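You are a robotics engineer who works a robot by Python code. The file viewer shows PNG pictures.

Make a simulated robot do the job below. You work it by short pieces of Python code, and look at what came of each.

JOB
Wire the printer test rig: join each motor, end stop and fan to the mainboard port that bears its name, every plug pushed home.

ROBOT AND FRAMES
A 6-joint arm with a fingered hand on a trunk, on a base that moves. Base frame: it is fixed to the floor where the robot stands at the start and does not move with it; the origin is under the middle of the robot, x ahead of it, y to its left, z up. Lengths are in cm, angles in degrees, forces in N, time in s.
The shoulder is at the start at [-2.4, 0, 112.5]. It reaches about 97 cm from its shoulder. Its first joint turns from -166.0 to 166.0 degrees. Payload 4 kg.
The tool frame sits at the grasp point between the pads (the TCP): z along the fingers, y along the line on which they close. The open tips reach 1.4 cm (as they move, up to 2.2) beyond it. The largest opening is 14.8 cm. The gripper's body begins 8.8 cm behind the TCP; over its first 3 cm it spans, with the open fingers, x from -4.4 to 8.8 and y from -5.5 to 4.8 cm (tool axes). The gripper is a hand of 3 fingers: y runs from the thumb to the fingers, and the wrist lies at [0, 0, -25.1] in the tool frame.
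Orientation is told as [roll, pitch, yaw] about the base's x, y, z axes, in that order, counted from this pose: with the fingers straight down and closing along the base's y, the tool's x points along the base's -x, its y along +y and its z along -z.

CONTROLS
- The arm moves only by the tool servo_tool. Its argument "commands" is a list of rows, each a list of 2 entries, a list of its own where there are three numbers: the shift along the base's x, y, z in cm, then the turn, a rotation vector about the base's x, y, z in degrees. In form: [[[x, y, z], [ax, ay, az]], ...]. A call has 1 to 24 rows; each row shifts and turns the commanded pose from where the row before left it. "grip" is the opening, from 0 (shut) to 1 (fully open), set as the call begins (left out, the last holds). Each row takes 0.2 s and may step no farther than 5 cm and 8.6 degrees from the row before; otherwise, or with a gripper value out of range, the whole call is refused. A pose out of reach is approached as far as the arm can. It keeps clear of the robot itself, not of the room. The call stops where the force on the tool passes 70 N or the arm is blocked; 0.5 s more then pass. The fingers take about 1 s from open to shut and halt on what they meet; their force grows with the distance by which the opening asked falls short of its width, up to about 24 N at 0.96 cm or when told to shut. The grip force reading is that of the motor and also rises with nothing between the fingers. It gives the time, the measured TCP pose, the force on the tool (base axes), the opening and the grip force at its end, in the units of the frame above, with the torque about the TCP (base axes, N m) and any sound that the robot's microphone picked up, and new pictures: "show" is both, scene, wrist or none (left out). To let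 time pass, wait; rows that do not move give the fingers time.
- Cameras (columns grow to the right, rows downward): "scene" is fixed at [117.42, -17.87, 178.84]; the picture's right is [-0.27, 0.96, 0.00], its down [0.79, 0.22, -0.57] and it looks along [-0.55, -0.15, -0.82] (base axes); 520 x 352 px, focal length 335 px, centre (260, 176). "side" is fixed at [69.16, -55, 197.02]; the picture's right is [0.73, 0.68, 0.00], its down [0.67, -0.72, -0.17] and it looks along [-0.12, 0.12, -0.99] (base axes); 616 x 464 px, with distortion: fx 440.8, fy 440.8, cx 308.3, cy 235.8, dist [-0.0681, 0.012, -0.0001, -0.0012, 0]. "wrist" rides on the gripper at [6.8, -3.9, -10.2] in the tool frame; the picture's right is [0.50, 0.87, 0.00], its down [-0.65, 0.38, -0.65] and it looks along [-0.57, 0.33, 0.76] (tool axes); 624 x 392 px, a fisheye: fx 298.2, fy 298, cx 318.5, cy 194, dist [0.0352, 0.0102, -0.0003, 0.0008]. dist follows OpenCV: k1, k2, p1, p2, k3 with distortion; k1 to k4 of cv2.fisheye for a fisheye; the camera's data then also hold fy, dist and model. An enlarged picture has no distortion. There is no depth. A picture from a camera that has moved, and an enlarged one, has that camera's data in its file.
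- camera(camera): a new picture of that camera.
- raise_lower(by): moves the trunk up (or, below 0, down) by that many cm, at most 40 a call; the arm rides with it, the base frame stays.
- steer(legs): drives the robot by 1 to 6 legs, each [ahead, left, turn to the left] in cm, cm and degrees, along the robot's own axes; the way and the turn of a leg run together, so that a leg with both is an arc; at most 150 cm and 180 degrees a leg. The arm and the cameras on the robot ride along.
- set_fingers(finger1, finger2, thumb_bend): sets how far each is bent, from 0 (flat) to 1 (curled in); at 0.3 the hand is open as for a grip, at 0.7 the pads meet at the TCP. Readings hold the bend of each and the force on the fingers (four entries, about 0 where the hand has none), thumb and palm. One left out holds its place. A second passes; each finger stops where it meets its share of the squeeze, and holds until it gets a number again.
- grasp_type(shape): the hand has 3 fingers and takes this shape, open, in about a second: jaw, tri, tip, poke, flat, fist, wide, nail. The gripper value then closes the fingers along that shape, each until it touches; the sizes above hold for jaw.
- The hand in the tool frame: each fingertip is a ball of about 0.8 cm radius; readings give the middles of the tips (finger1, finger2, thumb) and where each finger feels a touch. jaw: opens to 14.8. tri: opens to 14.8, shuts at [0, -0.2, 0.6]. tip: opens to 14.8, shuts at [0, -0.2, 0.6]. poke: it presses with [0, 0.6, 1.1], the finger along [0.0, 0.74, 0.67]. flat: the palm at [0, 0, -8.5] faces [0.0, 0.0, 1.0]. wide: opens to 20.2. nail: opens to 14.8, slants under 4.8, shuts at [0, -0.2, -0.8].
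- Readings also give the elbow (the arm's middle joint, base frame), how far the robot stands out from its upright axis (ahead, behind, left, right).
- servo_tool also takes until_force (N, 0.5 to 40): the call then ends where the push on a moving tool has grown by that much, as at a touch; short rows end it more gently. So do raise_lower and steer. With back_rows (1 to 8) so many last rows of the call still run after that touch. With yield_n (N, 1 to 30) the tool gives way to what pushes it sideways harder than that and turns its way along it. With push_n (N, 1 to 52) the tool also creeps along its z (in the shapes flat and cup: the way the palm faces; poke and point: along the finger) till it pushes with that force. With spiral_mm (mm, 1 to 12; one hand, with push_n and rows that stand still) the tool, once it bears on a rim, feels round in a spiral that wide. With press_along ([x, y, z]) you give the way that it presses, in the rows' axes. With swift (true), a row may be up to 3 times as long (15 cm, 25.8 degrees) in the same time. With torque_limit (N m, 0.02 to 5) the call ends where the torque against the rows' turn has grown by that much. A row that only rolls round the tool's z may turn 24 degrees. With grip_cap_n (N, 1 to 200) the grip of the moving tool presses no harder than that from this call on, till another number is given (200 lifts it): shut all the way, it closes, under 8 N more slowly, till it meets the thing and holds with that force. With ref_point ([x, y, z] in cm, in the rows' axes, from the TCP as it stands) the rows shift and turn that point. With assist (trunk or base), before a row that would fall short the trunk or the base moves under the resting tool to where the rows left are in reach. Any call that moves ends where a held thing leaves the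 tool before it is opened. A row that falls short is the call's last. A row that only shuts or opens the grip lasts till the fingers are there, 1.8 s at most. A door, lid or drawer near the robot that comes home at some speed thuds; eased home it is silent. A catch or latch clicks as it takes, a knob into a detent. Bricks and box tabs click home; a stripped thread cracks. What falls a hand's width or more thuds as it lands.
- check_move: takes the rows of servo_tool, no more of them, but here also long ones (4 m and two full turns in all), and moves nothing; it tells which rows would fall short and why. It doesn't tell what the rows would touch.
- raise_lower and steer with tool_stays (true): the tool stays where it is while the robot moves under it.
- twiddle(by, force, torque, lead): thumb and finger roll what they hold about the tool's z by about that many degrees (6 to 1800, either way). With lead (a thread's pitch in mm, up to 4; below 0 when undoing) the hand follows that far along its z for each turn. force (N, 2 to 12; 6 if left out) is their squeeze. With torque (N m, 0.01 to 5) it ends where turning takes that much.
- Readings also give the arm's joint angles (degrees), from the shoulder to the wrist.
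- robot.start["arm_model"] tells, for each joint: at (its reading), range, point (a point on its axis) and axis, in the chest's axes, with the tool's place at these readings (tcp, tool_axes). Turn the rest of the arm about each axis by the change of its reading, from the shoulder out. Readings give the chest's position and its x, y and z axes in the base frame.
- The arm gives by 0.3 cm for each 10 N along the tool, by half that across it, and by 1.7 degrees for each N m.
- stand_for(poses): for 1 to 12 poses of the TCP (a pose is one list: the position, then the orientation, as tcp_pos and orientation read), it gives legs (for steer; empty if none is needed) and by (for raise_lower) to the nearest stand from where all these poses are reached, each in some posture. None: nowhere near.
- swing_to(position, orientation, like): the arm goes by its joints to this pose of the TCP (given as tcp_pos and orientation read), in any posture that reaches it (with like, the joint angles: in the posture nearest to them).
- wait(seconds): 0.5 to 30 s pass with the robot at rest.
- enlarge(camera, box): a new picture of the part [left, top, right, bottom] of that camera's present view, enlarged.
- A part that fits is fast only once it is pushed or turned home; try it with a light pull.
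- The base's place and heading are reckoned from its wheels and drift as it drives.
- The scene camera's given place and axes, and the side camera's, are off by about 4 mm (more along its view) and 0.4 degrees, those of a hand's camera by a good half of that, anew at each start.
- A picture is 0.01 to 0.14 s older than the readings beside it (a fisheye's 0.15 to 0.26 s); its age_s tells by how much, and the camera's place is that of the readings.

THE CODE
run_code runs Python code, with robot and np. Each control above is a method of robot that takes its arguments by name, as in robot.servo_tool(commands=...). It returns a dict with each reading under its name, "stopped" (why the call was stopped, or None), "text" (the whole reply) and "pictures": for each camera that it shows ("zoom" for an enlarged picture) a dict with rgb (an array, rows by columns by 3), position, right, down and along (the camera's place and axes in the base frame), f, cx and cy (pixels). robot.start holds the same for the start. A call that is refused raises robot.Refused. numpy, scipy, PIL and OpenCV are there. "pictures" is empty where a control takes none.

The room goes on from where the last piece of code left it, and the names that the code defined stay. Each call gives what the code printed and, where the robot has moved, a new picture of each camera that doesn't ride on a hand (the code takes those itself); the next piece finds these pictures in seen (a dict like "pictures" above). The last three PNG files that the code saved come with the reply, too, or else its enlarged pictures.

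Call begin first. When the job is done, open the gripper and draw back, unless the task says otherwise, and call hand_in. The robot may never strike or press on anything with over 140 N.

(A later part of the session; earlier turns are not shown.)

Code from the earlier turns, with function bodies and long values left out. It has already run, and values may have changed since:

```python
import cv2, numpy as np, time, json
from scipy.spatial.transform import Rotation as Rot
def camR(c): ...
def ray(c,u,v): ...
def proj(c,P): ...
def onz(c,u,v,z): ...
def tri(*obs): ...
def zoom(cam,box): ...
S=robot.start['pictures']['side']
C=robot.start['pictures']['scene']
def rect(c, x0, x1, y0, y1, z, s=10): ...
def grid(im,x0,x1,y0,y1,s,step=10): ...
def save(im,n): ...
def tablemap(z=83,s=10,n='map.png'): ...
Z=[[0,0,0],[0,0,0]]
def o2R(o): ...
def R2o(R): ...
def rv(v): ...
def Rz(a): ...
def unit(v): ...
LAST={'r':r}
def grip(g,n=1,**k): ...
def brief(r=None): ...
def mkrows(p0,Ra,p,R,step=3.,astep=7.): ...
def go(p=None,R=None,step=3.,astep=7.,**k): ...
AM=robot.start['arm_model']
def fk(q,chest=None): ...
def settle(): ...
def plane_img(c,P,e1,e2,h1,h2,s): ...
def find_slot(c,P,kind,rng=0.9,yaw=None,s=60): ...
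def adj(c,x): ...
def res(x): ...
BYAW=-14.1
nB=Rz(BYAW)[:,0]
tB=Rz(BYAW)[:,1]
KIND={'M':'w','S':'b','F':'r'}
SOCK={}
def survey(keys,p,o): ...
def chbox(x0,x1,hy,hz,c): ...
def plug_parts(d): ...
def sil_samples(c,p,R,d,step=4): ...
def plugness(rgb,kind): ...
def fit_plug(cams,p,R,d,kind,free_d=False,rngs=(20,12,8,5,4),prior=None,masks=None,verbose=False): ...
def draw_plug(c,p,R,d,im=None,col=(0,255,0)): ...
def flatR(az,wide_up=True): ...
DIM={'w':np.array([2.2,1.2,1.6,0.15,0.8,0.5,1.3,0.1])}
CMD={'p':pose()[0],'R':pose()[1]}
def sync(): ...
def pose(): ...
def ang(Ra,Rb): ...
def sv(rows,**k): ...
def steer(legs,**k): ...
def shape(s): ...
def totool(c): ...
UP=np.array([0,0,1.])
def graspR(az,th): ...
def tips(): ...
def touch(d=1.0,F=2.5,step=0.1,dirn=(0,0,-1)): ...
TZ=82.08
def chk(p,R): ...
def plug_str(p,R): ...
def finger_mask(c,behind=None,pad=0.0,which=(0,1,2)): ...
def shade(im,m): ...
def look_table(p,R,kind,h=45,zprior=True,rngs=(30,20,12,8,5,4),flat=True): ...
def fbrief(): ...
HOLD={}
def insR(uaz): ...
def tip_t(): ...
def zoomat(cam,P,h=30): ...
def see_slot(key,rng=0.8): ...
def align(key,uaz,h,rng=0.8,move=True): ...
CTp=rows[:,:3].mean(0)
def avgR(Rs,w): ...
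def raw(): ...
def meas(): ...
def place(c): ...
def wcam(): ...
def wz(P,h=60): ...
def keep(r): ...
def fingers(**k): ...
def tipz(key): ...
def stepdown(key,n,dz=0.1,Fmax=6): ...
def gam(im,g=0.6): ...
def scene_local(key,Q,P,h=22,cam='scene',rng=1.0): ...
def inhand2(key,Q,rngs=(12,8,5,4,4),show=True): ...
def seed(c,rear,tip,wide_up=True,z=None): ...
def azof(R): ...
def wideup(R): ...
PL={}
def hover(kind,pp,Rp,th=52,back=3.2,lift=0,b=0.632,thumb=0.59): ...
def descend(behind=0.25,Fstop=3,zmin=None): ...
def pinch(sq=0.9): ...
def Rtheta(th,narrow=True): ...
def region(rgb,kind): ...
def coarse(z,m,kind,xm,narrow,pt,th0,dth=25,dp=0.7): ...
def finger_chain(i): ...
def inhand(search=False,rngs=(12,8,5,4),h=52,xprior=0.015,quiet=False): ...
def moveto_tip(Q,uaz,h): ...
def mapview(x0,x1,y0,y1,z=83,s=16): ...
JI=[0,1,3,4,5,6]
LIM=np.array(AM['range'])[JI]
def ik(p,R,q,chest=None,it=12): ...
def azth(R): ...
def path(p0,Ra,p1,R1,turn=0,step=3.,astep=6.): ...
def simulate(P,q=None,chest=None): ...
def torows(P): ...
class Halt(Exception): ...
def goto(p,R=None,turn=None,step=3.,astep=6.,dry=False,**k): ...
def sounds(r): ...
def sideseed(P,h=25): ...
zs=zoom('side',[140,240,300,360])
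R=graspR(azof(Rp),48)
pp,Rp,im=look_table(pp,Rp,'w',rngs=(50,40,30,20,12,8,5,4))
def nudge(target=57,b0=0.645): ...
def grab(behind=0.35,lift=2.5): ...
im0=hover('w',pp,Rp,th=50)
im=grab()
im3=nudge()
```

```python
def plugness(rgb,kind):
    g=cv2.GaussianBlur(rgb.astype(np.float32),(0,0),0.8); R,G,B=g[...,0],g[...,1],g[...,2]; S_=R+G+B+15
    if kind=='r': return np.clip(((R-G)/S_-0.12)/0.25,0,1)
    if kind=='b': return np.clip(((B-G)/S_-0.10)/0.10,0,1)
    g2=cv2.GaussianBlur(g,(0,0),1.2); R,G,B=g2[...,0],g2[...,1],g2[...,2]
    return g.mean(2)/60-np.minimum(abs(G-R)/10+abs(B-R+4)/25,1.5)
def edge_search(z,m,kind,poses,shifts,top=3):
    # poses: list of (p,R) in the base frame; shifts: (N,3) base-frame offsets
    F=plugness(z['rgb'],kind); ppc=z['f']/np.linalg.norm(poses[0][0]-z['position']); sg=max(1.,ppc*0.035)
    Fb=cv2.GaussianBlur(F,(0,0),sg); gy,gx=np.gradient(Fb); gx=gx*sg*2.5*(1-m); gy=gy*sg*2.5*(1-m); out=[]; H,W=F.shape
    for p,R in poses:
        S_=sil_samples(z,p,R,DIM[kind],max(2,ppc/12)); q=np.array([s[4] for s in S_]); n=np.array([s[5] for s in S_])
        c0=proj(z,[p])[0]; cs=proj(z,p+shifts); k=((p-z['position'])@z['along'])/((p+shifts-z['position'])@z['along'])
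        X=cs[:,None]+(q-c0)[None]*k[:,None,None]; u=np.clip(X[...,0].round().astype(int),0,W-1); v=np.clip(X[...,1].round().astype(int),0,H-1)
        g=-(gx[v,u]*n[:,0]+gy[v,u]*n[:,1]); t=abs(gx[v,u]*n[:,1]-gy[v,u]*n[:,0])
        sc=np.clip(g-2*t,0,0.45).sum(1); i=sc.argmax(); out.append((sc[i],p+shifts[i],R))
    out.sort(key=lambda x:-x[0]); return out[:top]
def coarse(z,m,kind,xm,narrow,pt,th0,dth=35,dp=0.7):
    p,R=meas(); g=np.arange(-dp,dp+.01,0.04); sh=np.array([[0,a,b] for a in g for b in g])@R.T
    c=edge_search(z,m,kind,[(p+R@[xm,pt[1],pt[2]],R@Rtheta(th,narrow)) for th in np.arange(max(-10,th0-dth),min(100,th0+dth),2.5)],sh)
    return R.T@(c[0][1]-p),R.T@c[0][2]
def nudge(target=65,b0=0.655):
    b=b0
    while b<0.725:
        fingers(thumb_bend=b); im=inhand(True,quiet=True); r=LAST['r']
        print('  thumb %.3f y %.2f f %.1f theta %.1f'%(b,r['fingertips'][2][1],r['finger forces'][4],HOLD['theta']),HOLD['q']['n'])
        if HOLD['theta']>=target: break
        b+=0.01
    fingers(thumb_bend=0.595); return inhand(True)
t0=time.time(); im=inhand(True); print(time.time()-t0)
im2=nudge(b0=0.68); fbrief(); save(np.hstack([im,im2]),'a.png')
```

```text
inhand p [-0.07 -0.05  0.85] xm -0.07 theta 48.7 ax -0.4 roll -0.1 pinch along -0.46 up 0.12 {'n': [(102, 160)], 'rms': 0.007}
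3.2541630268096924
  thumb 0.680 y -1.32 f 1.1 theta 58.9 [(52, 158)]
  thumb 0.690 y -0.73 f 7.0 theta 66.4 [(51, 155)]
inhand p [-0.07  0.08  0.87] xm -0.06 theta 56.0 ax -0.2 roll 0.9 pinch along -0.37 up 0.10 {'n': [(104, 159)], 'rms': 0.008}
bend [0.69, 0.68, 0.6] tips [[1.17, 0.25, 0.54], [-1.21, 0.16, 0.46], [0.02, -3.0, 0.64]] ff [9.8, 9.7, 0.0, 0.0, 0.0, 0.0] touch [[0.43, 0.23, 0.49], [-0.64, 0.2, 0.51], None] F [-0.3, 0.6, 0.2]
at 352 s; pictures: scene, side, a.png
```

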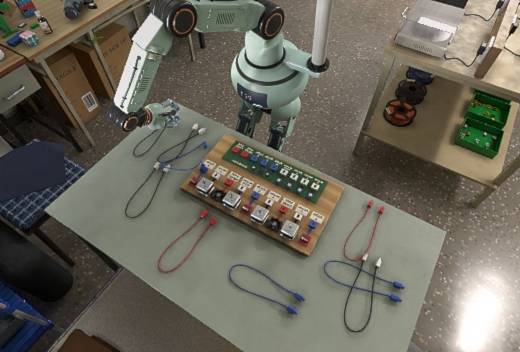

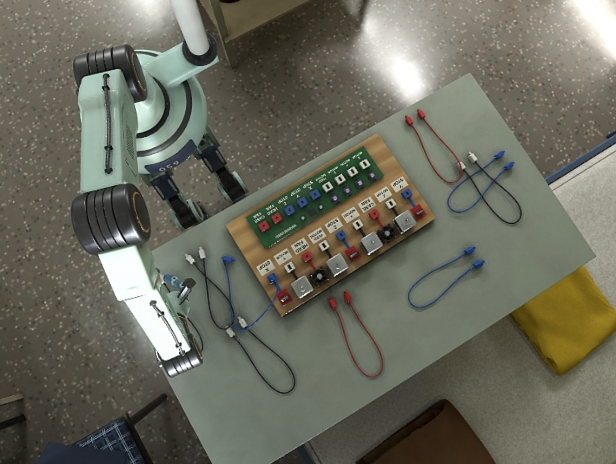

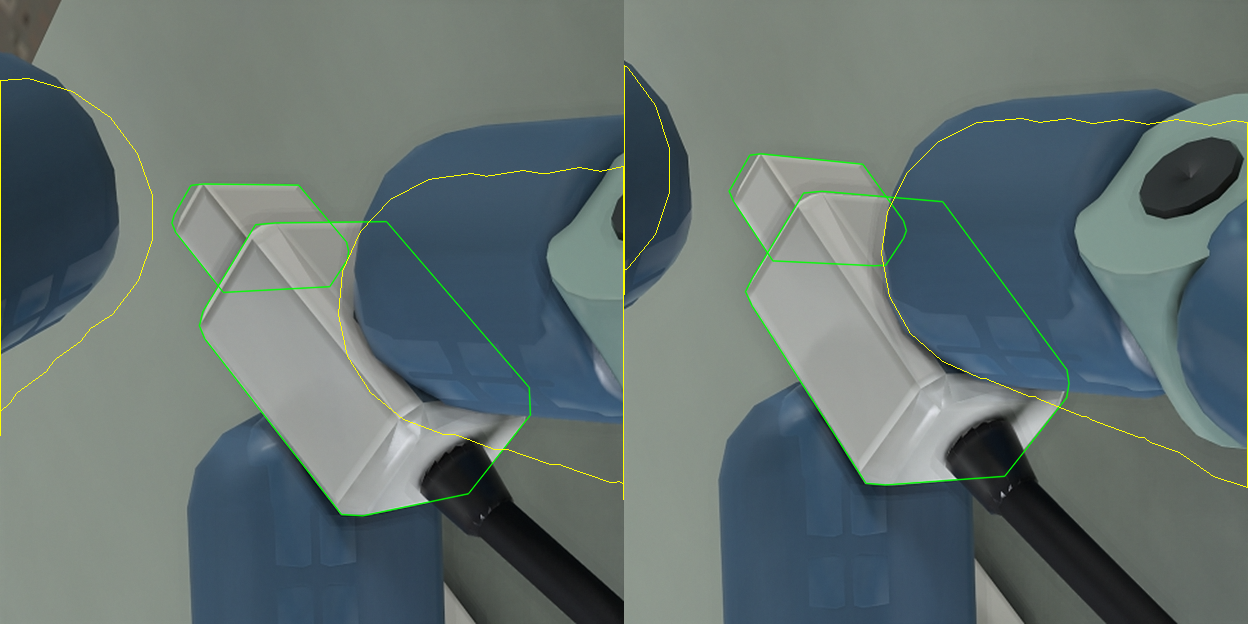

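```python
UA=BYAW+180
goto([40,-75,100],graspR(UA,10),step=2,until_force=6); goto([44,-76,120],graspR(UA,-30),step=2); 
save(zoom('scene',[100,0,300,180])['rgb'],'b.png')
goto([46,-76,134],graspR(UA,-40),step=1.5); r=keep(robot.wait(seconds=2)); brief(); fbrief()
save(wcam()['rgb'],'w.png'); save(zoom('scene',[80,0,280,180])['rgb'],'c.png')
```

```text
t 365.4 p [46.09, -75.8, 134.07] o [40.0, -0.1, -103.7] F [0.9, 0.9, -0.2] T [-0.02, -0.01, 0.0] w 1.89 ff 10.6 q [34.9, -13.0, 0.0, 97.6, 31.0, 57.9, -44.3]   []
bend [0.7, 0.68, 0.59] tips [[1.17, 0.25, 0.54], [-1.21, 0.16, 0.46], [0.02, -3.0, 0.64]] ff [9.8, 9.7, 0.0, 0.1, 0.1, 0.0] touch [[0.5, 0.16, 0.52], [-0.68, 0.24, 0.49], None] F [0.9, 0.9, -0.2]
at 365 s; pictures: scene, side, b.png, w.png, c.png
```

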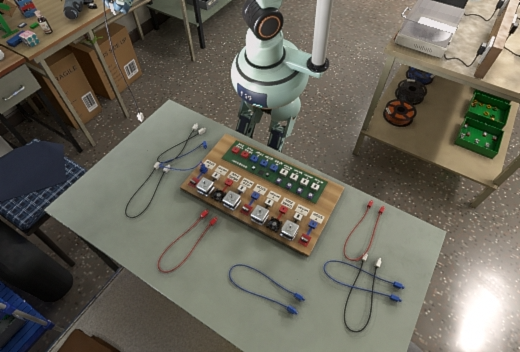

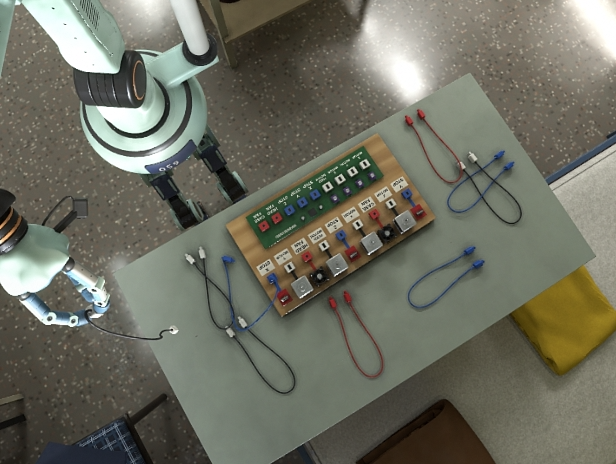

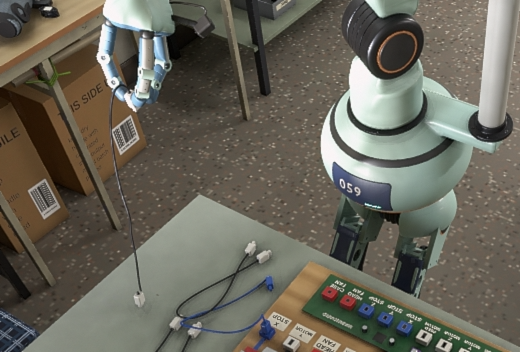

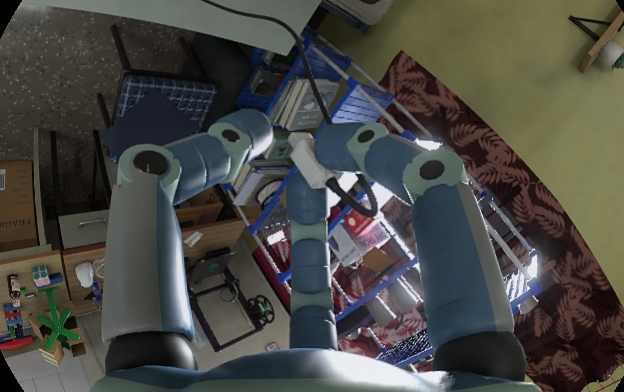

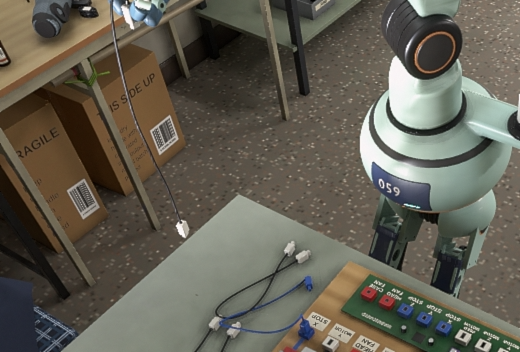

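```python
B,e=tri((S,174,329),(C,140,117)); print(B,e,B-raw()[0]); off=B-raw()[0]
tg=np.array([83,-61,0])-off*[1,1,0]
R=graspR(UA,-40)
goto(tg+[0,0,130],R,step=1.5); keep(robot.wait(seconds=2))
zt=TZ+1.5-off[2]
goto(tg+[0,0,zt-2],R,step=1.2)
Ri=insR(UA); end=SOCK['dYM']+[0,0,6]-Ri@tip_t()
mid=tg*0.6+end*[0.4,0.4,0]+[0,0,zt-13]
goto(mid,graspR(UA,-38),step=1.2); goto(end+[2,-1,4],Ri,step=1.2); goto(end,Ri,step=1); settle(); brief()
save(zoom('side',[200,250,360,400])['rgb'],'a.png'); save(zoom('scene',[130,130,280,270])['rgb'],'b.png')
```

```text
[ 50.17 -78.39  97.79] [0.29, 0.29] [  4.08  -2.59 -36.28]
t 384.4 p [57.74, -49.64, 93.62] o [33.9, 0.3, -104.9] F [-0.1, -0.5, 0.2] T [0.01, 0.0, -0.01] w 1.87 ff 9.9 q [-18.4, 19.5, 0.0, 128.6, -124.5, 14.3, 139.0]   []
at 384 s; pictures: scene, side, a.png, b.png
```

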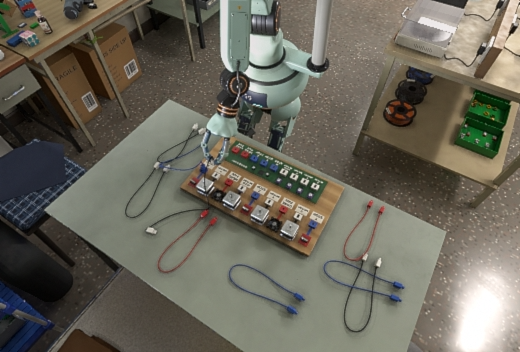

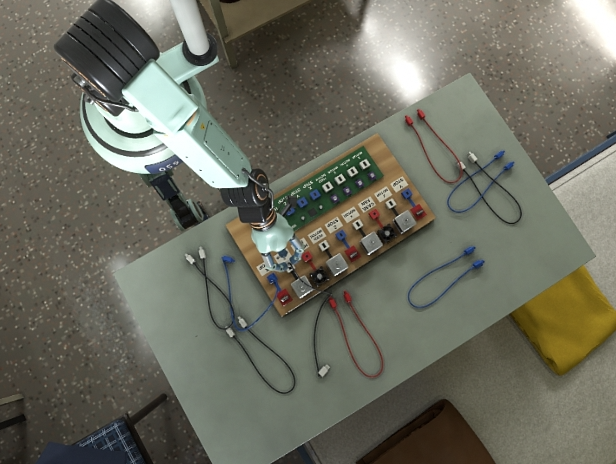

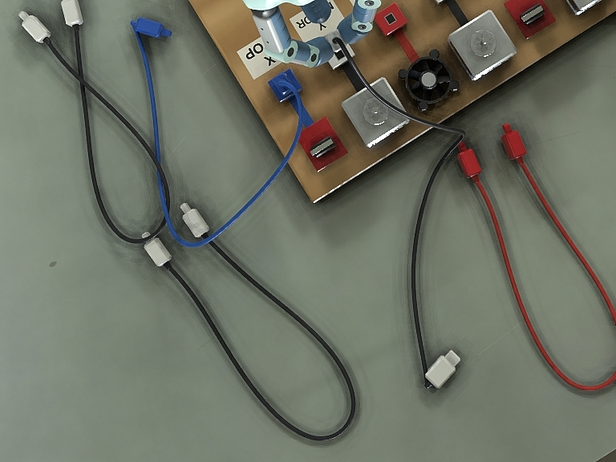

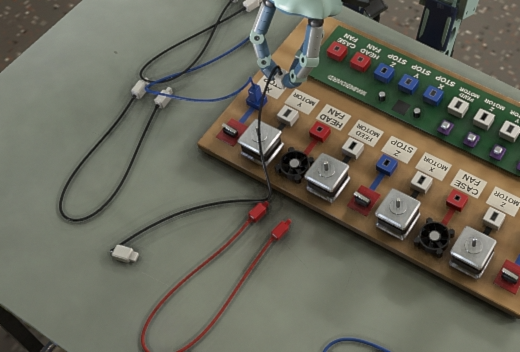

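```python
BIAS=0.08
def tip_t(): return HOLD['p']+HOLD['R'][:,0]*1.9+BIAS*unit(HOLD['p']-CTp)
def align(key,uaz,h,rng=0.8,move=True,refit=True):
    im=inhand() if refit else None
    Q,sc,im2=see_slot(key,rng); p,R=meas(); tip=p+R@tip_t(); e=tip-Q
    print('slot',Q,round(sc,2),'tip-slot n,t,z',np.array([e@nB,e@tB,e[2]]),'axis',R@HOLD['R'][:,0])
    im=im2 if im is None else np.hstack([im,im2])
    if sc<0.6: save(im,'a.png'); raise Halt('slot not seen')
    SOCK[key]=Q
    if move: moveto_tip(Q,uaz,h)
    return im
def pushin(key,Fmax=13,dz=0.12,n=16):
    snap=False; log=[]
    for i in range(n):
        r=keep(robot.servo_tool(commands=[[[0,0,-dz],[0,0,0]],Z,Z])); CMD['p']=CMD['p']+[0,0,-dz]
        F=np.array(r['mean force']); log.append('%.2f:%.1f(%.1f,%.1f)'%(tipz(key),F[2],F@nB,F@tB))
        if sounds(r): log.append(str(sounds(r))); snap=snap or 'snap' in r['text'] or 'click' in r['text']
        if r['stopped']: log.append(r['stopped']); break
        if F[2]>(11 if snap else Fmax): break
        if not snap and F[2]>9.5 and tipz(key)>-0.12: log.append('on the rim?'); break
    print(' '.join(log)); return snap
def unload(pull=3):
    log=[]
    for i in range(10):
        dz=0.2 if LAST['r']['mean force'][2]>6 else 0.1
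        r=keep(robot.servo_tool(commands=[[[0,0,dz],[0,0,0]],Z,Z])); CMD['p']=CMD['p']+[0,0,dz]
        log.append('%.1f'%r['mean force'][2]+(str(sounds(r)) if sounds(r) else ''))
        if r['mean force'][2]<-pull: break
    print('pull',' '.join(log)); ok=r['mean force'][2]<-pull
    r=keep(robot.servo_tool(commands=[[[0,0,-0.12],[0,0,0]],Z,Z])); sync(); return ok
def release(key,back=3.5):
    narrow=abs(HOLD['R'][0,1])>abs(HOLD['R'][0,2])
    b=0.66 if narrow else 0.648
    fingers(finger1=b,finger2=b); fingers(finger1=b-0.028,finger2=b-0.028)
    R=pose()[1]
    for k in range(2):
        r=go(pose()[0]-R[:,2]*back/2,step=0.9)
        if sounds(r): print(sounds(r))
    settle(); return seated(key)
def seated(key):
    Q=SOCK[key]; kind=KIND[key[2]]; z=wz(Q+[0,0,1],42); Rs=np.c_[-UP,tB,np.cross(-UP,tB)]
    return draw_plug(z,Q+[0,0,1.1],Rs,DIM[kind],gam(z['rgb'],0.8))
def insert(key,uaz,rng=0.8):
    sv([Z]);sv([Z]);sv([Z])
    align(key,uaz,2.3,rng); im=align(key,uaz,0.25)
    snap=pushin(key)
    im2=gam(wz(SOCK[key]+[0,0,0.5],40)['rgb'],0.8)
    if snap and unload(): im3=release(key); DONE.add(key); print('seated',key)
    else: im3=inhand(True); print('NOT seated')
    save(np.vstack([im,np.hstack([im2,im3])]),'a.png')
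DONE={'dXS'}
fingers(thumb_bend=0.607)
print(simulate(path(*pose(),pose()[0]-[0,0,7],pose()[1])))
insert('dYM',UA)
```

```text
(array([ -17.95,   30.42,    0.  ,  127.95, -147.73,   21.75,  163.02]), np.float64(8.979475205817465), np.float64(11.25042333460297), np.float64(0.00026913774501332476))
inhand p [-0.09  0.04  0.87] xm -0.08 theta 49.8 ax -0.2 roll 1.6 pinch along -0.41 up 0.14 {'n': [(103, 161)], 'rms': 0.01}
slot [ 58.19 -50.21  85.03] 0.94 tip-slot n,t,z [-0.3   0.27  5.96] axis [-0.11  0.03 -0.99]
inhand p [-0.1   0.05  0.88] xm -0.09 theta 50.3 ax -0.2 roll 1.8 pinch along -0.41 up 0.14 {'n': [(101, 161)], 'rms': 0.01}
slot [ 58.24 -50.25  85.03] 0.91 tip-slot n,t,z [-0.01 -0.02  2.25] axis [ 0.01 -0.   -1.  ]
0.26:-0.2(-0.7,-0.3) 0.18:0.3(-0.2,-0.1) -0.02:1.1(-0.0,0.3) -0.07:1.3(0.3,0.0) -0.23:3.2(-0.3,-0.0) -0.28:5.2(-1.1,-0.2) -0.24:7.6(-1.8,1.1) -0.29:9.8(-2.0,1.1) -0.43:8.1(-1.5,0.9) -0.42:8.6(-1.5,-0.3) -0.67:8.0(-1.0,0.6) -0.97:7.0(-0.9,1.1) ['heard: snap'] -0.99:8.0(-1.2,1.3) -0.87:10.2(-2.5,0.9) -0.89:13.3(-2.7,1.3)
pull 8.9 5.5 3.0 0.7 -0.4 -2.4 -5.1
seated dYM
at 411 s; pictures: scene, side, a.png
```

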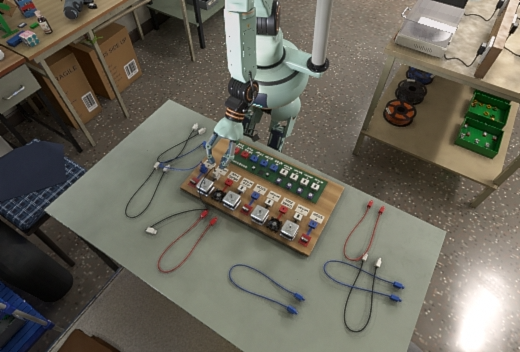

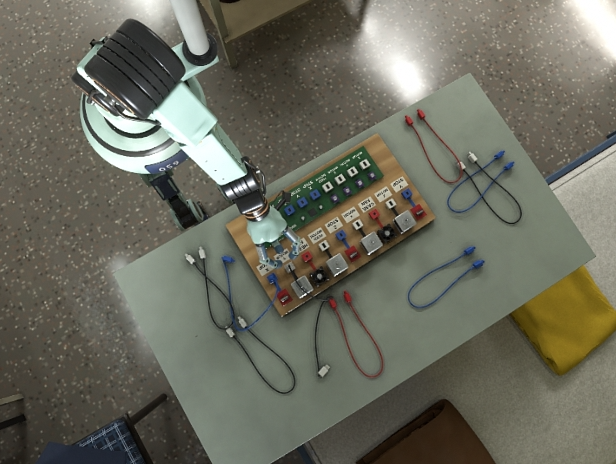

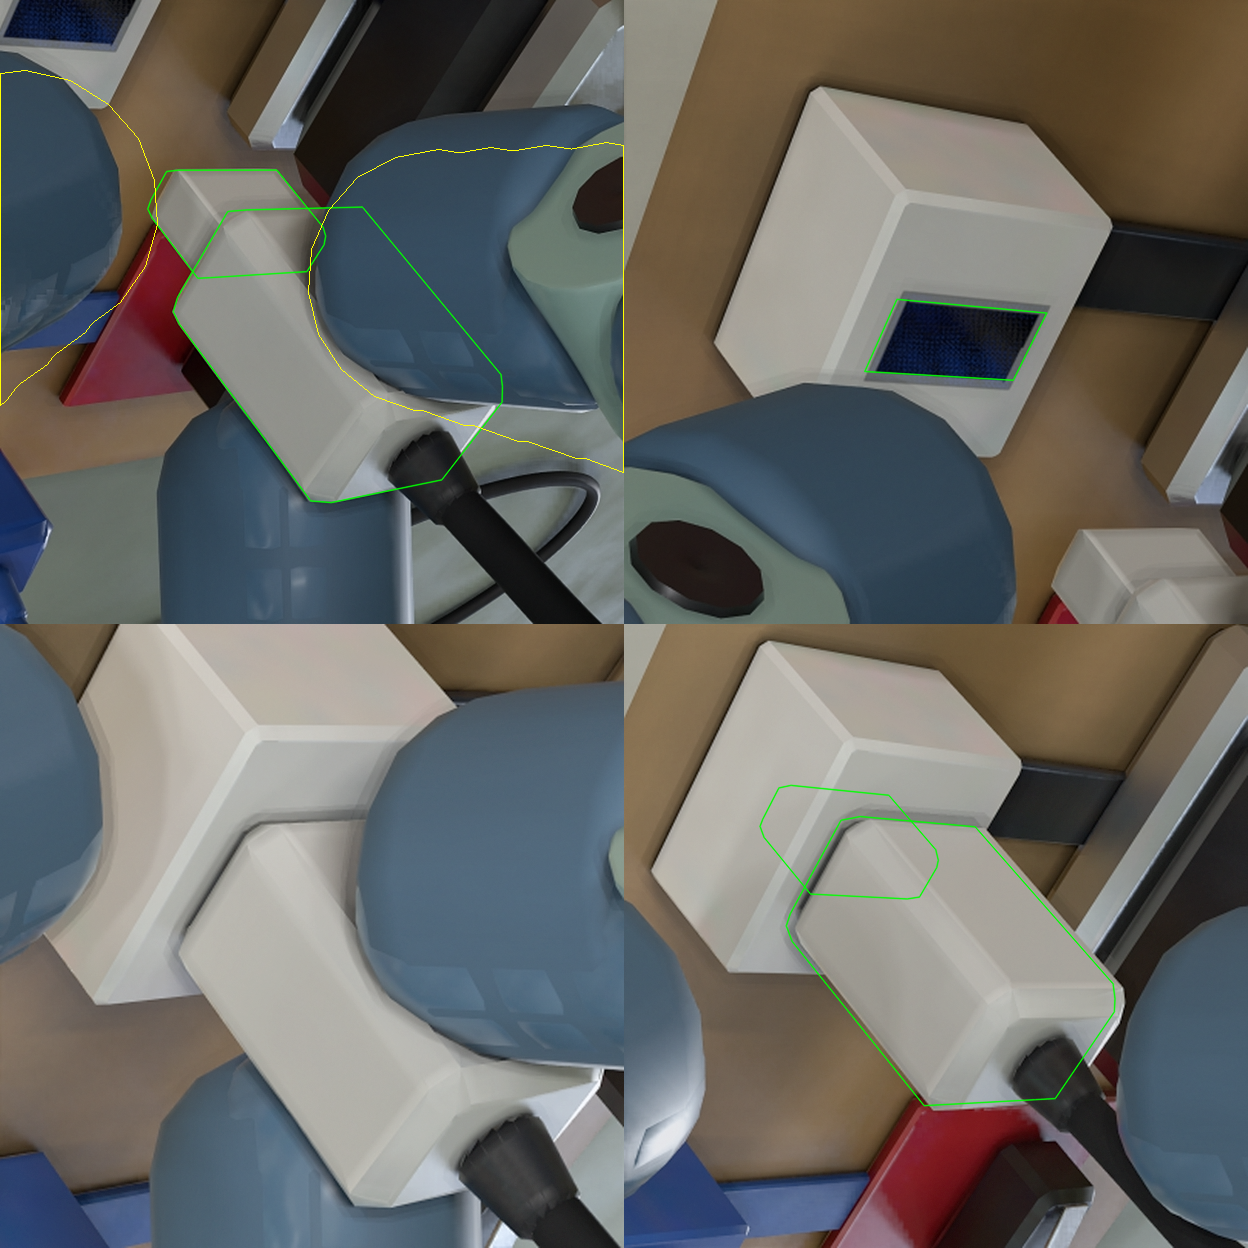

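```python
def withdraw(d=6,up=6):
    go(pose()[0]-pose()[1][:,2]*d,step=1.5); go(pose()[0]+[0,0,up])
withdraw(); goto([55,-48,108],graspR(UA,0))
steer([[1,15,0]])
DIM['r']=np.array([2.2,1.2,1.6,0.16,0.8,0.55,0.6,0.1])
pp=np.array([73.6,-45.2,TZ+0.8]); Rp=flatR(163)
R=graspR(163,5); fingers(finger1=0.58,finger2=0.58,thumb_bend=0.57)
goto(pp-R[:,2]*12,R); goto(pp-R[:,2]*6.5,R); settle(); brief()
za=wz(pp,60); zs=zoomat('scene',pp,15); save(np.hstack([gam(za['rgb'],0.8),cv2.resize(gam(zs['rgb'],0.8),(922,624))]),'a.png')
```

```text
base [13.45, -34.55, -15.3] None
t 421.1 p [74.13, -45.4, 89.24] o [-5.0, 0.0, -107.2] F [0.0, 0.1, 0.8] T [-0.01, 0.02, -0.01] w 4.23 ff 0.0 q [-4.6, 52.3, 0.0, 59.6, 0.1, 65.3, 6.4]   []
at 421 s; pictures: scene, side, a.png
```

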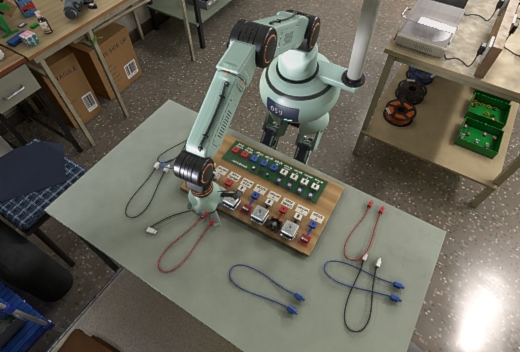

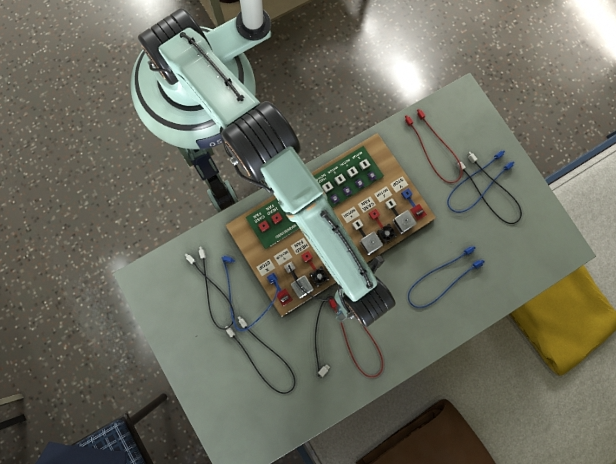

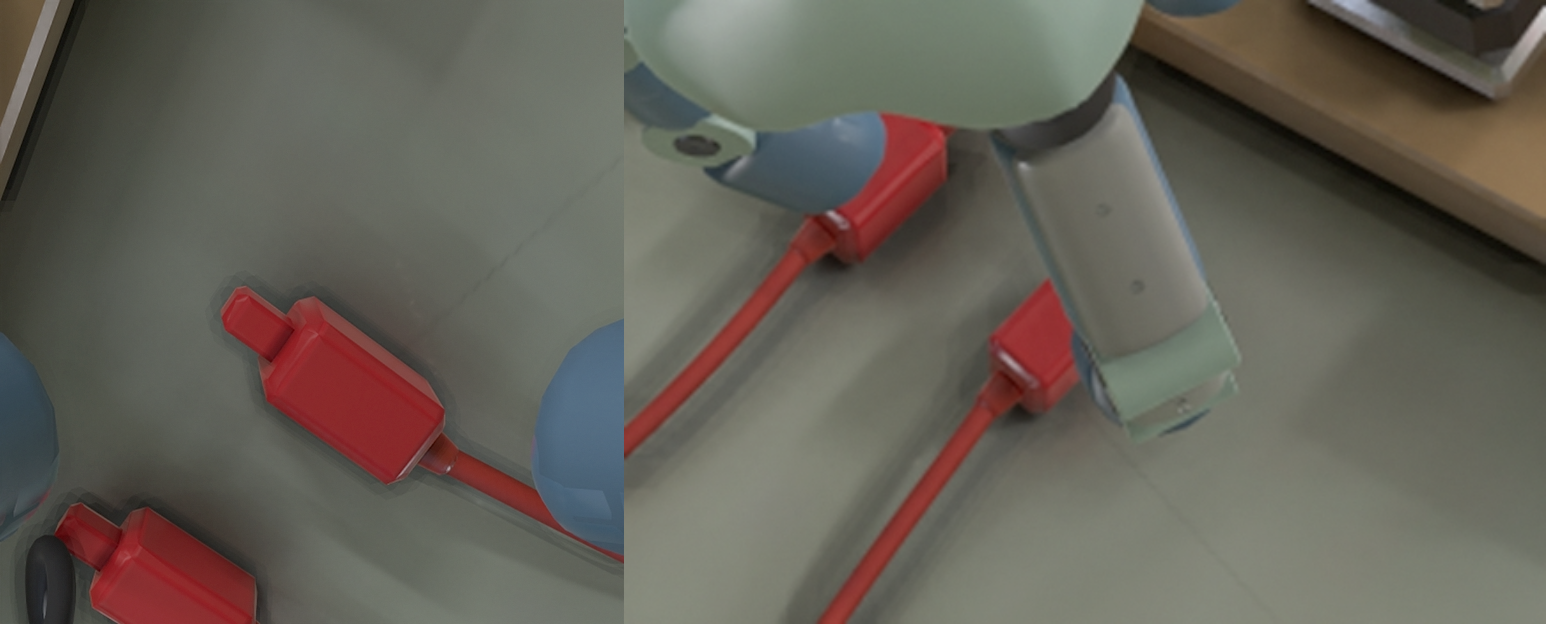

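```python
def find_table(p,az,kind,daz=20,dp=1.0,h=50,z0=None):
    z=wz(p,h); m=finger_mask(z,np.linalg.norm(p-z['position'])+0.3); z0=TZ if z0 is None else z0
    g=np.arange(-dp,dp+.01,0.05); sh=np.array([[a,b,0] for a in g for b in g]); poses=[]
    for a in az+np.arange(-daz,daz+1,5):
        for ro in (0,20,-20,45,-45,70,-70,90):
            hh=max(0.6,0.8*abs(np.cos(np.radians(ro)))+0.6*abs(np.sin(np.radians(ro)))-0.15*abs(np.sin(np.radians(2*ro))))
            poses.append((np.array([p[0],p[1],z0+hh]),Rz(a)@rv([ro,0,0])))
    best=None
    for sc,p1,R1 in edge_search(z,m,kind,poses,sh,top=3):
        zz=p1[2]-0.05
        p2,R2,d,q=fit_plug([z],p1,R1,DIM[kind],kind,prior=lambda pp,RR:[(pp[2]-zz)/0.04,RR[2,0]/0.05],rngs=(8,5,4),masks=[m])
        s=q['n'][0][0]*np.exp(-(q['rms']/0.03)**2)
        if best is None or s>best[0]: best=(s,p2,R2,q)
    s,p2,R2,q=best; print('found',plug_str(p2,R2),q); return p2,R2,shade(draw_plug(z,p2,R2,DIM[kind],gam(z['rgb'],0.85)),m)
t0=time.time(); pp,Rp,im=find_table(pp,163,'r'); print(time.time()-t0); save(im,'a.png')
```

```text
found p [ 74.19 -45.86  82.81] az 156.6 el 1.5 roll 12.4 {'n': [(164, 164)], 'rms': 0.013}
4.492444276809692
at 421 s; pictures: a.png
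```

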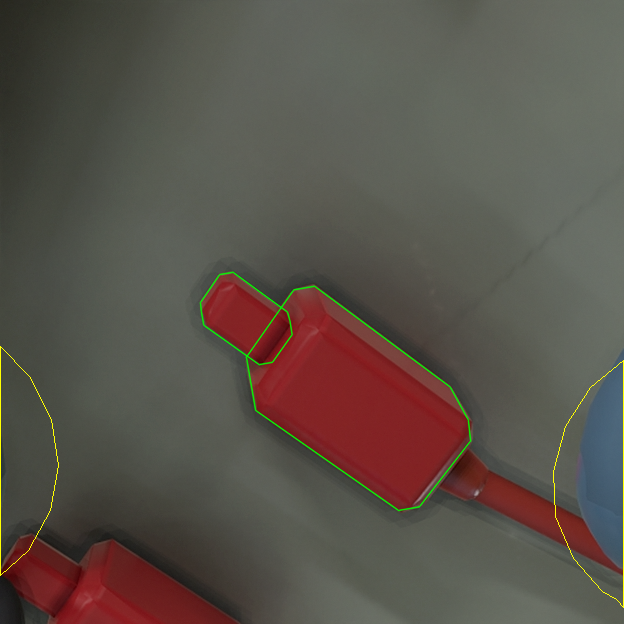

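```python
def hover(kind,pp,Rp,th=52,back=3.2,b=0.63,thumb=0.59,az=None):
    R=graspR(azof(Rp) if az is None else az,th); Pn=np.array([0,0.8,0.6])
    if not wideup(Rp): b-=0.014
    fingers(finger1=b,finger2=b,thumb_bend=thumb)
    goto(pp-R@Pn-R[:,2]*back,R,step=1.5,astep=5); settle()
    pp,Rp,im=look_table(pp,Rp,kind,rngs=(20,12,8,5,4),flat=False); PL.update(kind=kind,p=pp,R=Rp,th=th,b=b); return im
im0=hover('r',pp,Rp,th=14,thumb=0.6)
im=grab(behind=0.2); save(np.hstack([im0,im]),'a.png')
R=pose()[1]
goto(pose()[0]+[0,0,10],R,step=1.5,until_force=5)
goto([74,-46,112],graspR(UA,-15),step=1.5); brief()
save(zoom('scene',[110,80,290,290])['rgb'],'b.png')
```

```text
plug p [ 74.18 -45.8   82.82] az 156.4 el 2.3 roll 12.0 {'n': [(130, 165)], 'rms': 0.007}
down: tips z [82.96 83.06] F [0.12, 0.23, 0.65] touch None
bend [0.69, 0.69, 0.6] tips [[1.09, 0.05, 0.47], [-1.19, 0.21, 0.53], [0.02, -2.68, 0.62]] ff [9.1, 9.2, 0.1, 0.1, 1.3, 0.1] touch [[0.61, 0.09, 0.56], [-0.63, 0.14, 0.42], [0.0, -2.08, 0.98]] F [0.4, 0.3, 0.4]
inhand p [-0.01 -0.22  0.62] xm 0.00 theta 14.6 ax -3.9 roll -1.9 pinch along -0.37 up 0.03 {'n': [(98, 171)], 'rms': 0.012}
t 440.3 p [74.07, -46.11, 112.02] o [14.8, 0.3, -104.4] F [0.7, 0.9, -0.1] T [0.01, -0.01, -0.02] w 1.43 ff 9.3 q [-4.8, 25.2, 0.0, 73.0, -1.6, 59.4, 4.4]   []
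at 441 s; pictures: scene, side, a.png, b.png
```

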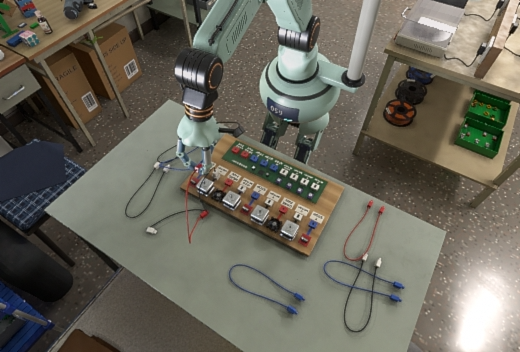

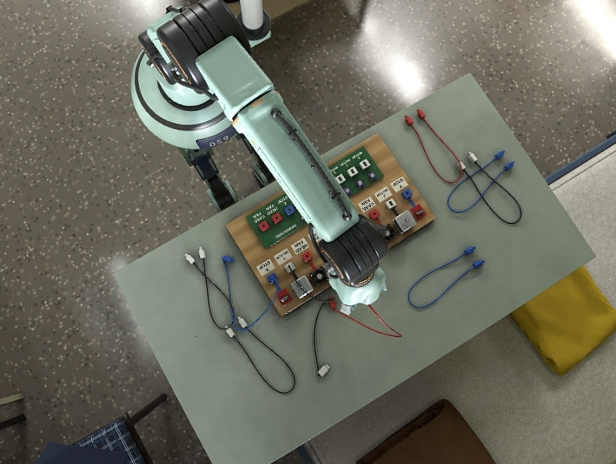

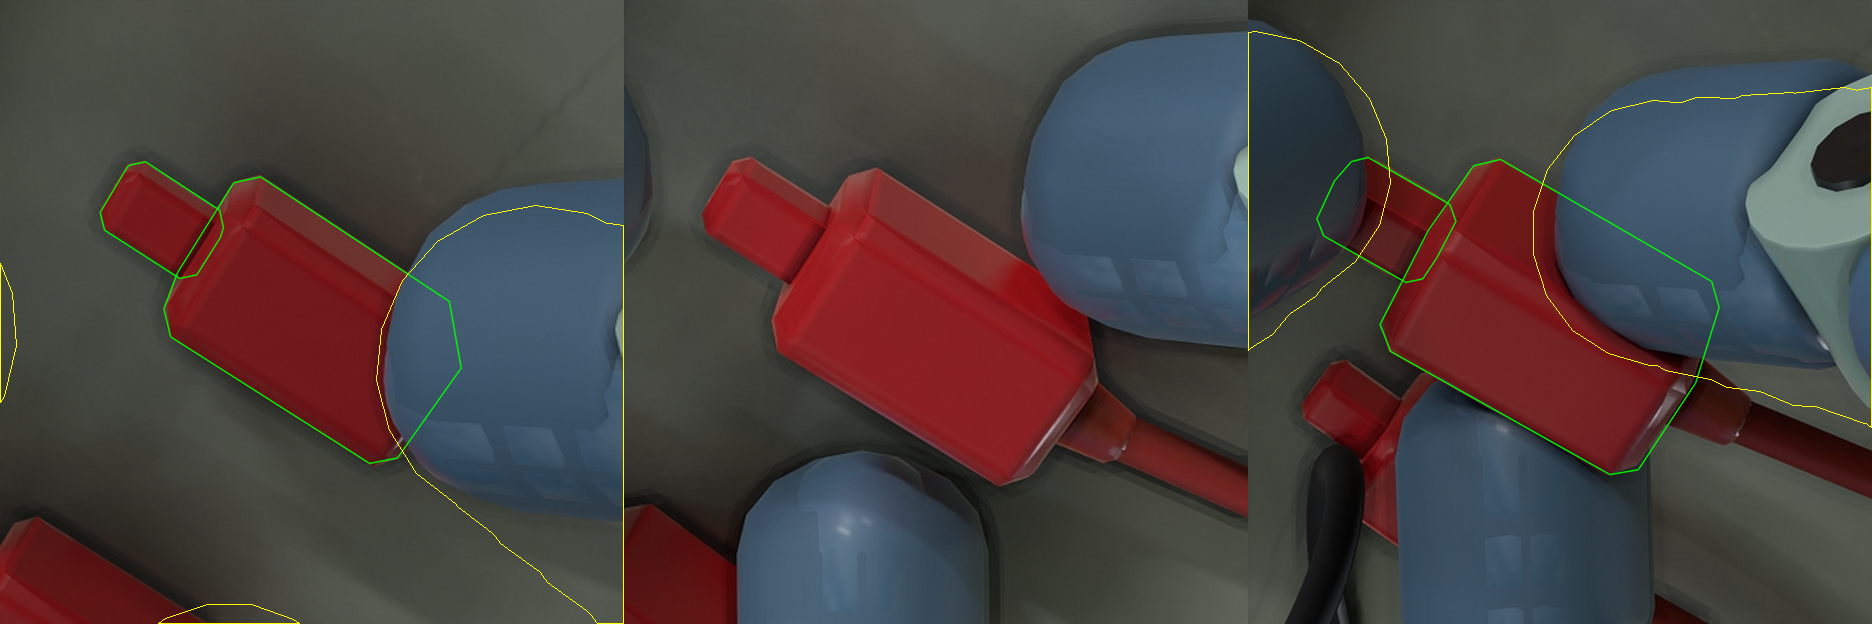

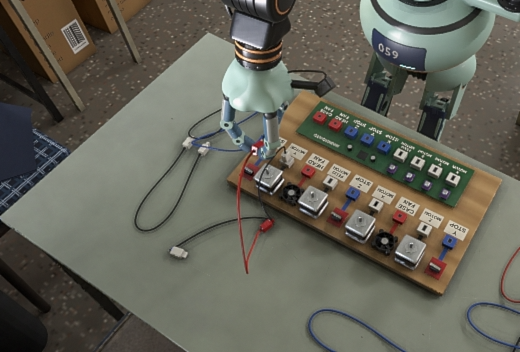

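```python
goto([77,-42,100],graspR(UA,-5),step=1.5); goto([77,-42,88],graspR(UA,0),step=1.5); settle()
ims=[inhand(True)]
for b in [0.615,0.63,0.645,0.66]:
    fingers(thumb_bend=b); fbrief(); ims.append(inhand(True))
    if HOLD['theta']>60 or (HOLD['theta']<12): break
save(cv2.resize(np.hstack(ims),None,fx=0.6,fy=0.6,interpolation=cv2.INTER_AREA),'a.png')
```

```text
inhand p [ 0.01 -0.22  0.59] xm 0.01 theta 14.8 ax -3.5 roll -3.4 pinch along -0.35 up -0.00 {'n': [(87, 170)], 'rms': 0.008}
bend [0.69, 0.69, 0.62] tips [[1.09, 0.05, 0.47], [-1.19, 0.21, 0.53], [0.06, -2.17, 0.52]] ff [9.2, 9.2, 0.0, 0.0, 1.9, 0.0] touch [[0.57, 0.24, 0.54], [-0.57, 0.2, 0.47], [0.04, -1.68, 0.91]] F [0.0, -0.3, 0.1]
inhand p [-0.03 -0.14  0.7 ] xm -0.02 theta 19.3 ax -3.1 roll -2.4 pinch along -0.32 up 0.10 {'n': [(62, 170)], 'rms': 0.01}
bend [0.69, 0.69, 0.63] tips [[1.09, 0.05, 0.47], [-1.19, 0.21, 0.53], [0.07, -2.08, 0.58]] ff [9.1, 9.0, 0.0, 0.0, 2.0, 0.0] touch [[0.66, 0.22, 0.41], [-0.61, 0.16, 0.56], [0.01, -1.78, 0.88]] F [1.3, 0.1, -0.1]
inhand p [-0.02 -0.25  0.75] xm -0.01 theta 22.4 ax -3.3 roll -2.0 pinch along -0.44 up 0.09 {'n': [(61, 167)], 'rms': 0.011}
bend [0.69, 0.68, 0.64] tips [[1.11, 0.32, 0.57], [-1.09, 0.29, 0.51], [0.05, -1.78, 0.43]] ff [9.8, 10.0, 0.0, 0.0, 5.0, 0.1] touch [[0.55, 0.3, 0.54], [-0.61, 0.4, 0.53], [-0.04, -1.36, 0.75]] F [-1.2, -0.7, -0.1]
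inhand p [-0.02 -0.12  0.79] xm -0.01 theta 20.2 ax -2.2 roll -2.9 pinch along -0.49 up 0.09 {'n': [(59, 169)], 'rms': 0.01}
bend [0.68, 0.68, 0.67] tips [[1.05, 0.45, 0.62], [-1.13, 0.49, 0.66], [-0.09, -1.5, 0.71]] ff [9.7, 10.1, 0.0, 0.1, 9.0, 0.1] touch [[0.65, 0.5, 0.53], [-0.58, 0.5, 0.61], [0.05, -1.06, 0.72]] F [0.3, -0.6, 0.1]
inhand p [-0.01  0.2   0.85] xm -0.00 theta 26.6 ax -3.8 roll -1.4 pinch along -0.33 up 0.06 {'n': [(55, 167)], 'rms': 0.012}
at 451 s; pictures: scene, side, a.png
```

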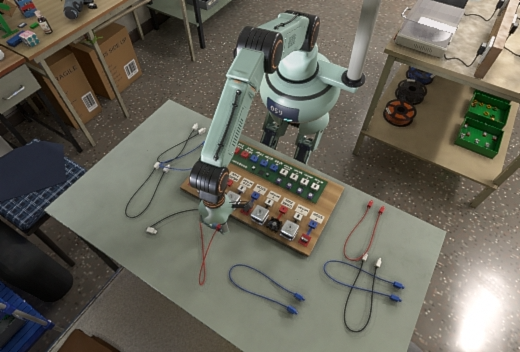

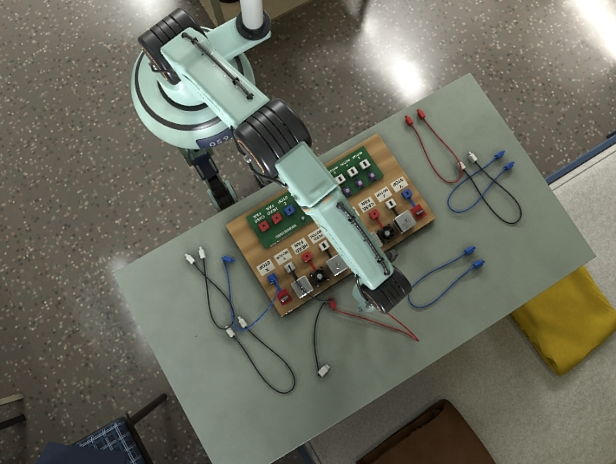

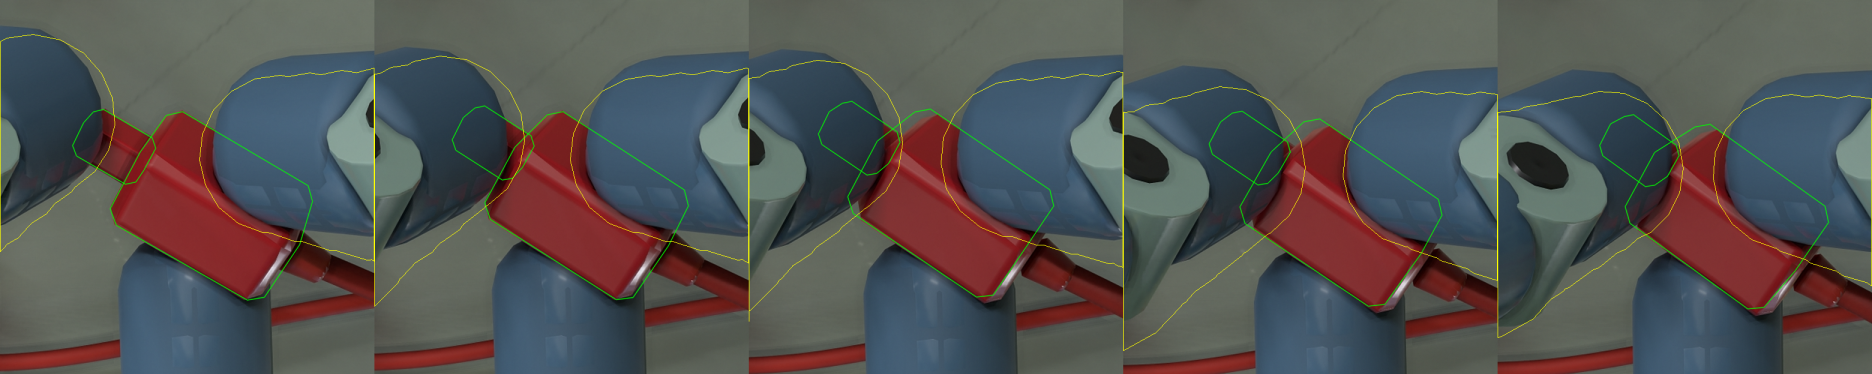

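```python
fingers(thumb_bend=0.585); im0=inhand(True)
def pinchpt(): t=np.array(LAST['r']['fingertips']); return (t[0]+t[1])/2
def setdown(P,az,Fstop=2.0):
    # lays the held plug flat at P (x,y), the plug's axis at azimuth az
    narrow=abs(HOLD['R'][0,1])>abs(HOLD['R'][0,2]); hh=0.8 if narrow else 0.6
    R=graspR(az,HOLD['theta']); tg=np.array([P[0],P[1],TZ+hh])-R@HOLD['p']
    goto(tg+[0,0,4],R,step=1.5,astep=5); goto(tg+[0,0,0.6],R,step=1)
    r=sv([[[0,0,-0.1],[0,0,0]]]*8,until_force=Fstop); settle(); p,R=meas(); print('plug at',p+R@HOLD['p'],LAST['r']['mean force'])
def tilt_about_pinch(th,dz=0.0,astep=3.):
    p,R=pose(); pin=pinchpt(); P0=p+R@pin; az,t0=azth(R); n=int(np.ceil(abs(th-t0)/astep))
    P=[]
    for s in np.arange(1,n+1)/n:
        Rn=graspR(az,t0+(th-t0)*s); P.append((P0+[0,0,dz*s]-Rn@pin,Rn))
    q,m,j,e=simulate(P)
    if m<1 or e>0.01: raise Halt('tilt %s'%[q,m,j,e])
    rows=torows(P)
    for i in range(0,len(rows),4):
        r=sv(rows[i:i+4]); print('   F',r['contact_force'],r['finger forces'][:2],end='')
        if r['stopped'] or r['contact_force'][2]>12: raise Halt('force')
    print(); settle()
print(simulate(path(*pose(),np.array([82,-32,84.]),graspR(76,52))))
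setdown([81,-32],76)
im1=inhand(True); save(np.hstack([im0,im1]),'a.png')
```

```text
inhand p [-0.06 -0.12  0.76] xm -0.05 theta 21.2 ax -4.9 roll -0.5 pinch along -0.30 up 0.15 {'n': [(108, 171)], 'rms': 0.009}
(array([-0.51, 72.14,  0.  , 43.77, 56.54, 70.65, 62.06]), np.float64(2.4451602572884745), np.float64(23.34339101346497), np.float64(0.11478253319201222))
plug at [ 81.18 -31.89  82.9 ] [-0.21, -0.26, 0.85]
inhand p [-0.05 -0.13  0.73] xm -0.02 theta 21.1 ax -4.5 roll -2.1 pinch along -0.29 up 0.09 {'n': [(117, 169)], 'rms': 0.013}
at 460 s; pictures: scene, side, a.png
```

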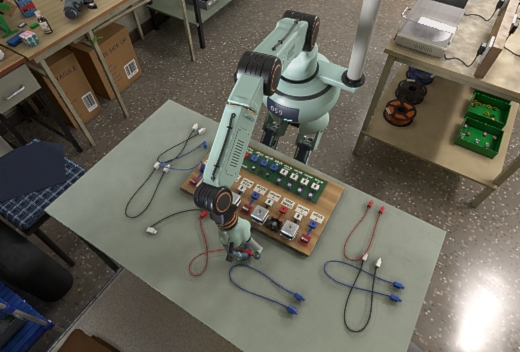

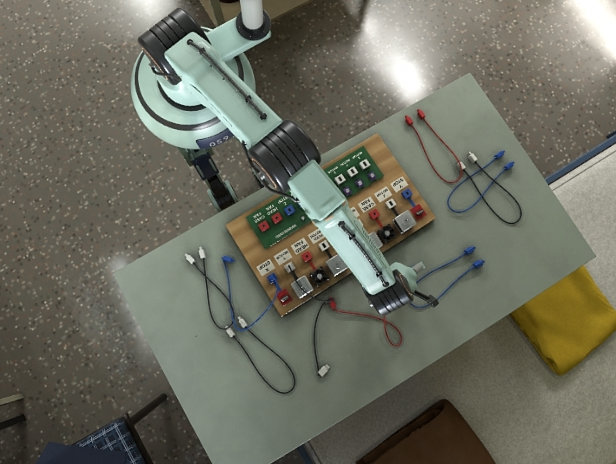

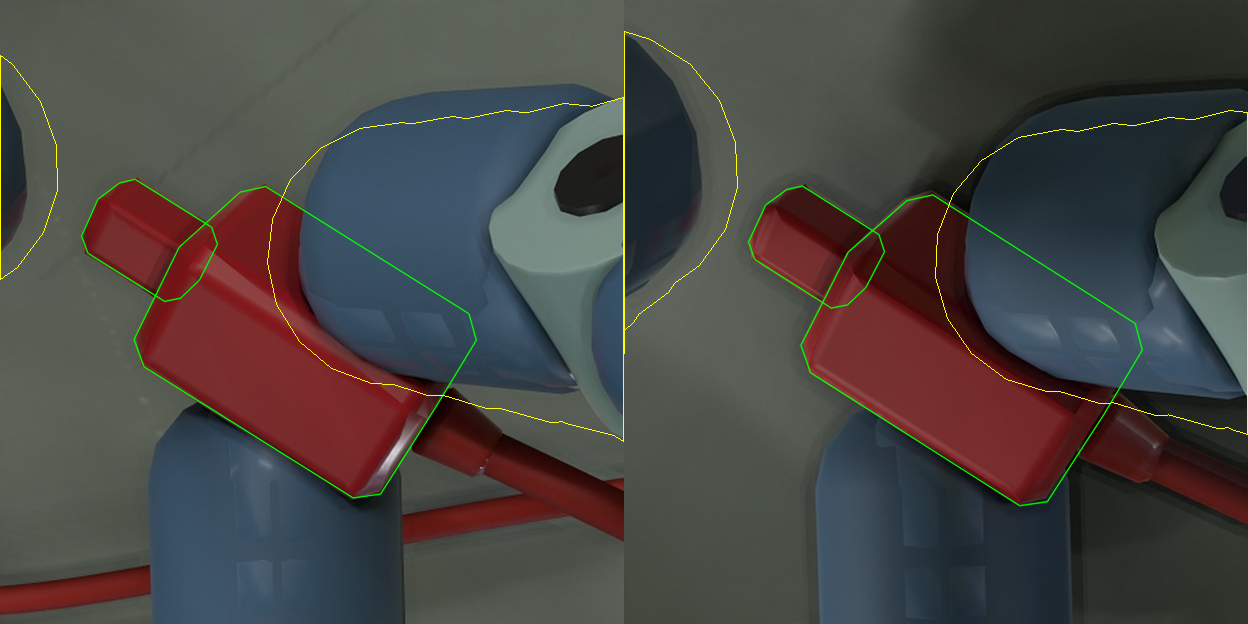

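```python
def loosen(narrow=True):
    p,R=meas(); pp=p+R@HOLD['p']; Rp=R@HOLD['R']
    b=0.645 if narrow else 0.632
    fingers(finger1=0.70,finger2=0.70); sv([[[0,0,0.15],[0,0,0]]])
    fingers(finger1=b+0.015,finger2=b+0.015); sv([[[0,0,0.15],[0,0,0]]]); fingers(finger1=b,finger2=b)
    pp[2]=TZ+(0.8 if narrow else 0.6); return pp,flatR(azof(Rp),narrow)
pp,Rp=loosen(); fbrief(); print(tips())
tilt_about_pinch(53,dz=(TZ+1.15)-tips()[:2,2].min())
pp,Rp,im=find_table(pp,azof(Rp),'r',dp=0.8); save(im,'a.png'); print(tips()); brief()
```

```text
bend [0.63, 0.64, 0.58] tips [[1.78, 0.78, 0.87], [-1.49, 0.88, 0.8], [0.02, -3.06, 0.69]] ff [1.9, 4.8, 0.0, 0.0, 0.0, 0.0] touch [[1.42, 1.17, 1.87], [-1.34, 1.31, 1.72], None] F [0.7, 0.9, 6.1]
[[ 82.67 -33.3   83.04]
 [ 79.47 -32.62  83.05]
 [ 81.81 -29.45  84.58]]
   F [0.9, -0.1, 2.2] [0.7, 2.6]   F [0.1, 2.3, 5.0] [4.8, 5.2]Traceback (most recent call last):
  File "code62", line 9, in <module>
    tilt_about_pinch(53,dz=(TZ+1.15)-tips()[:2,2].min())
    ~~~~~~~~~~~~~~~~^^^^^^^^^^^^^^^^^^^^^^^^^^^^^^^^^^^^
  File "code61", line 20, in tilt_about_pinch
    if r['stopped'] or r['contact_force'][2]>12: raise Halt('force')
                                                 ^^^^^^^^^^^^^^^^^^^
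Halt: force
at 467 s; pictures: scene, side
```

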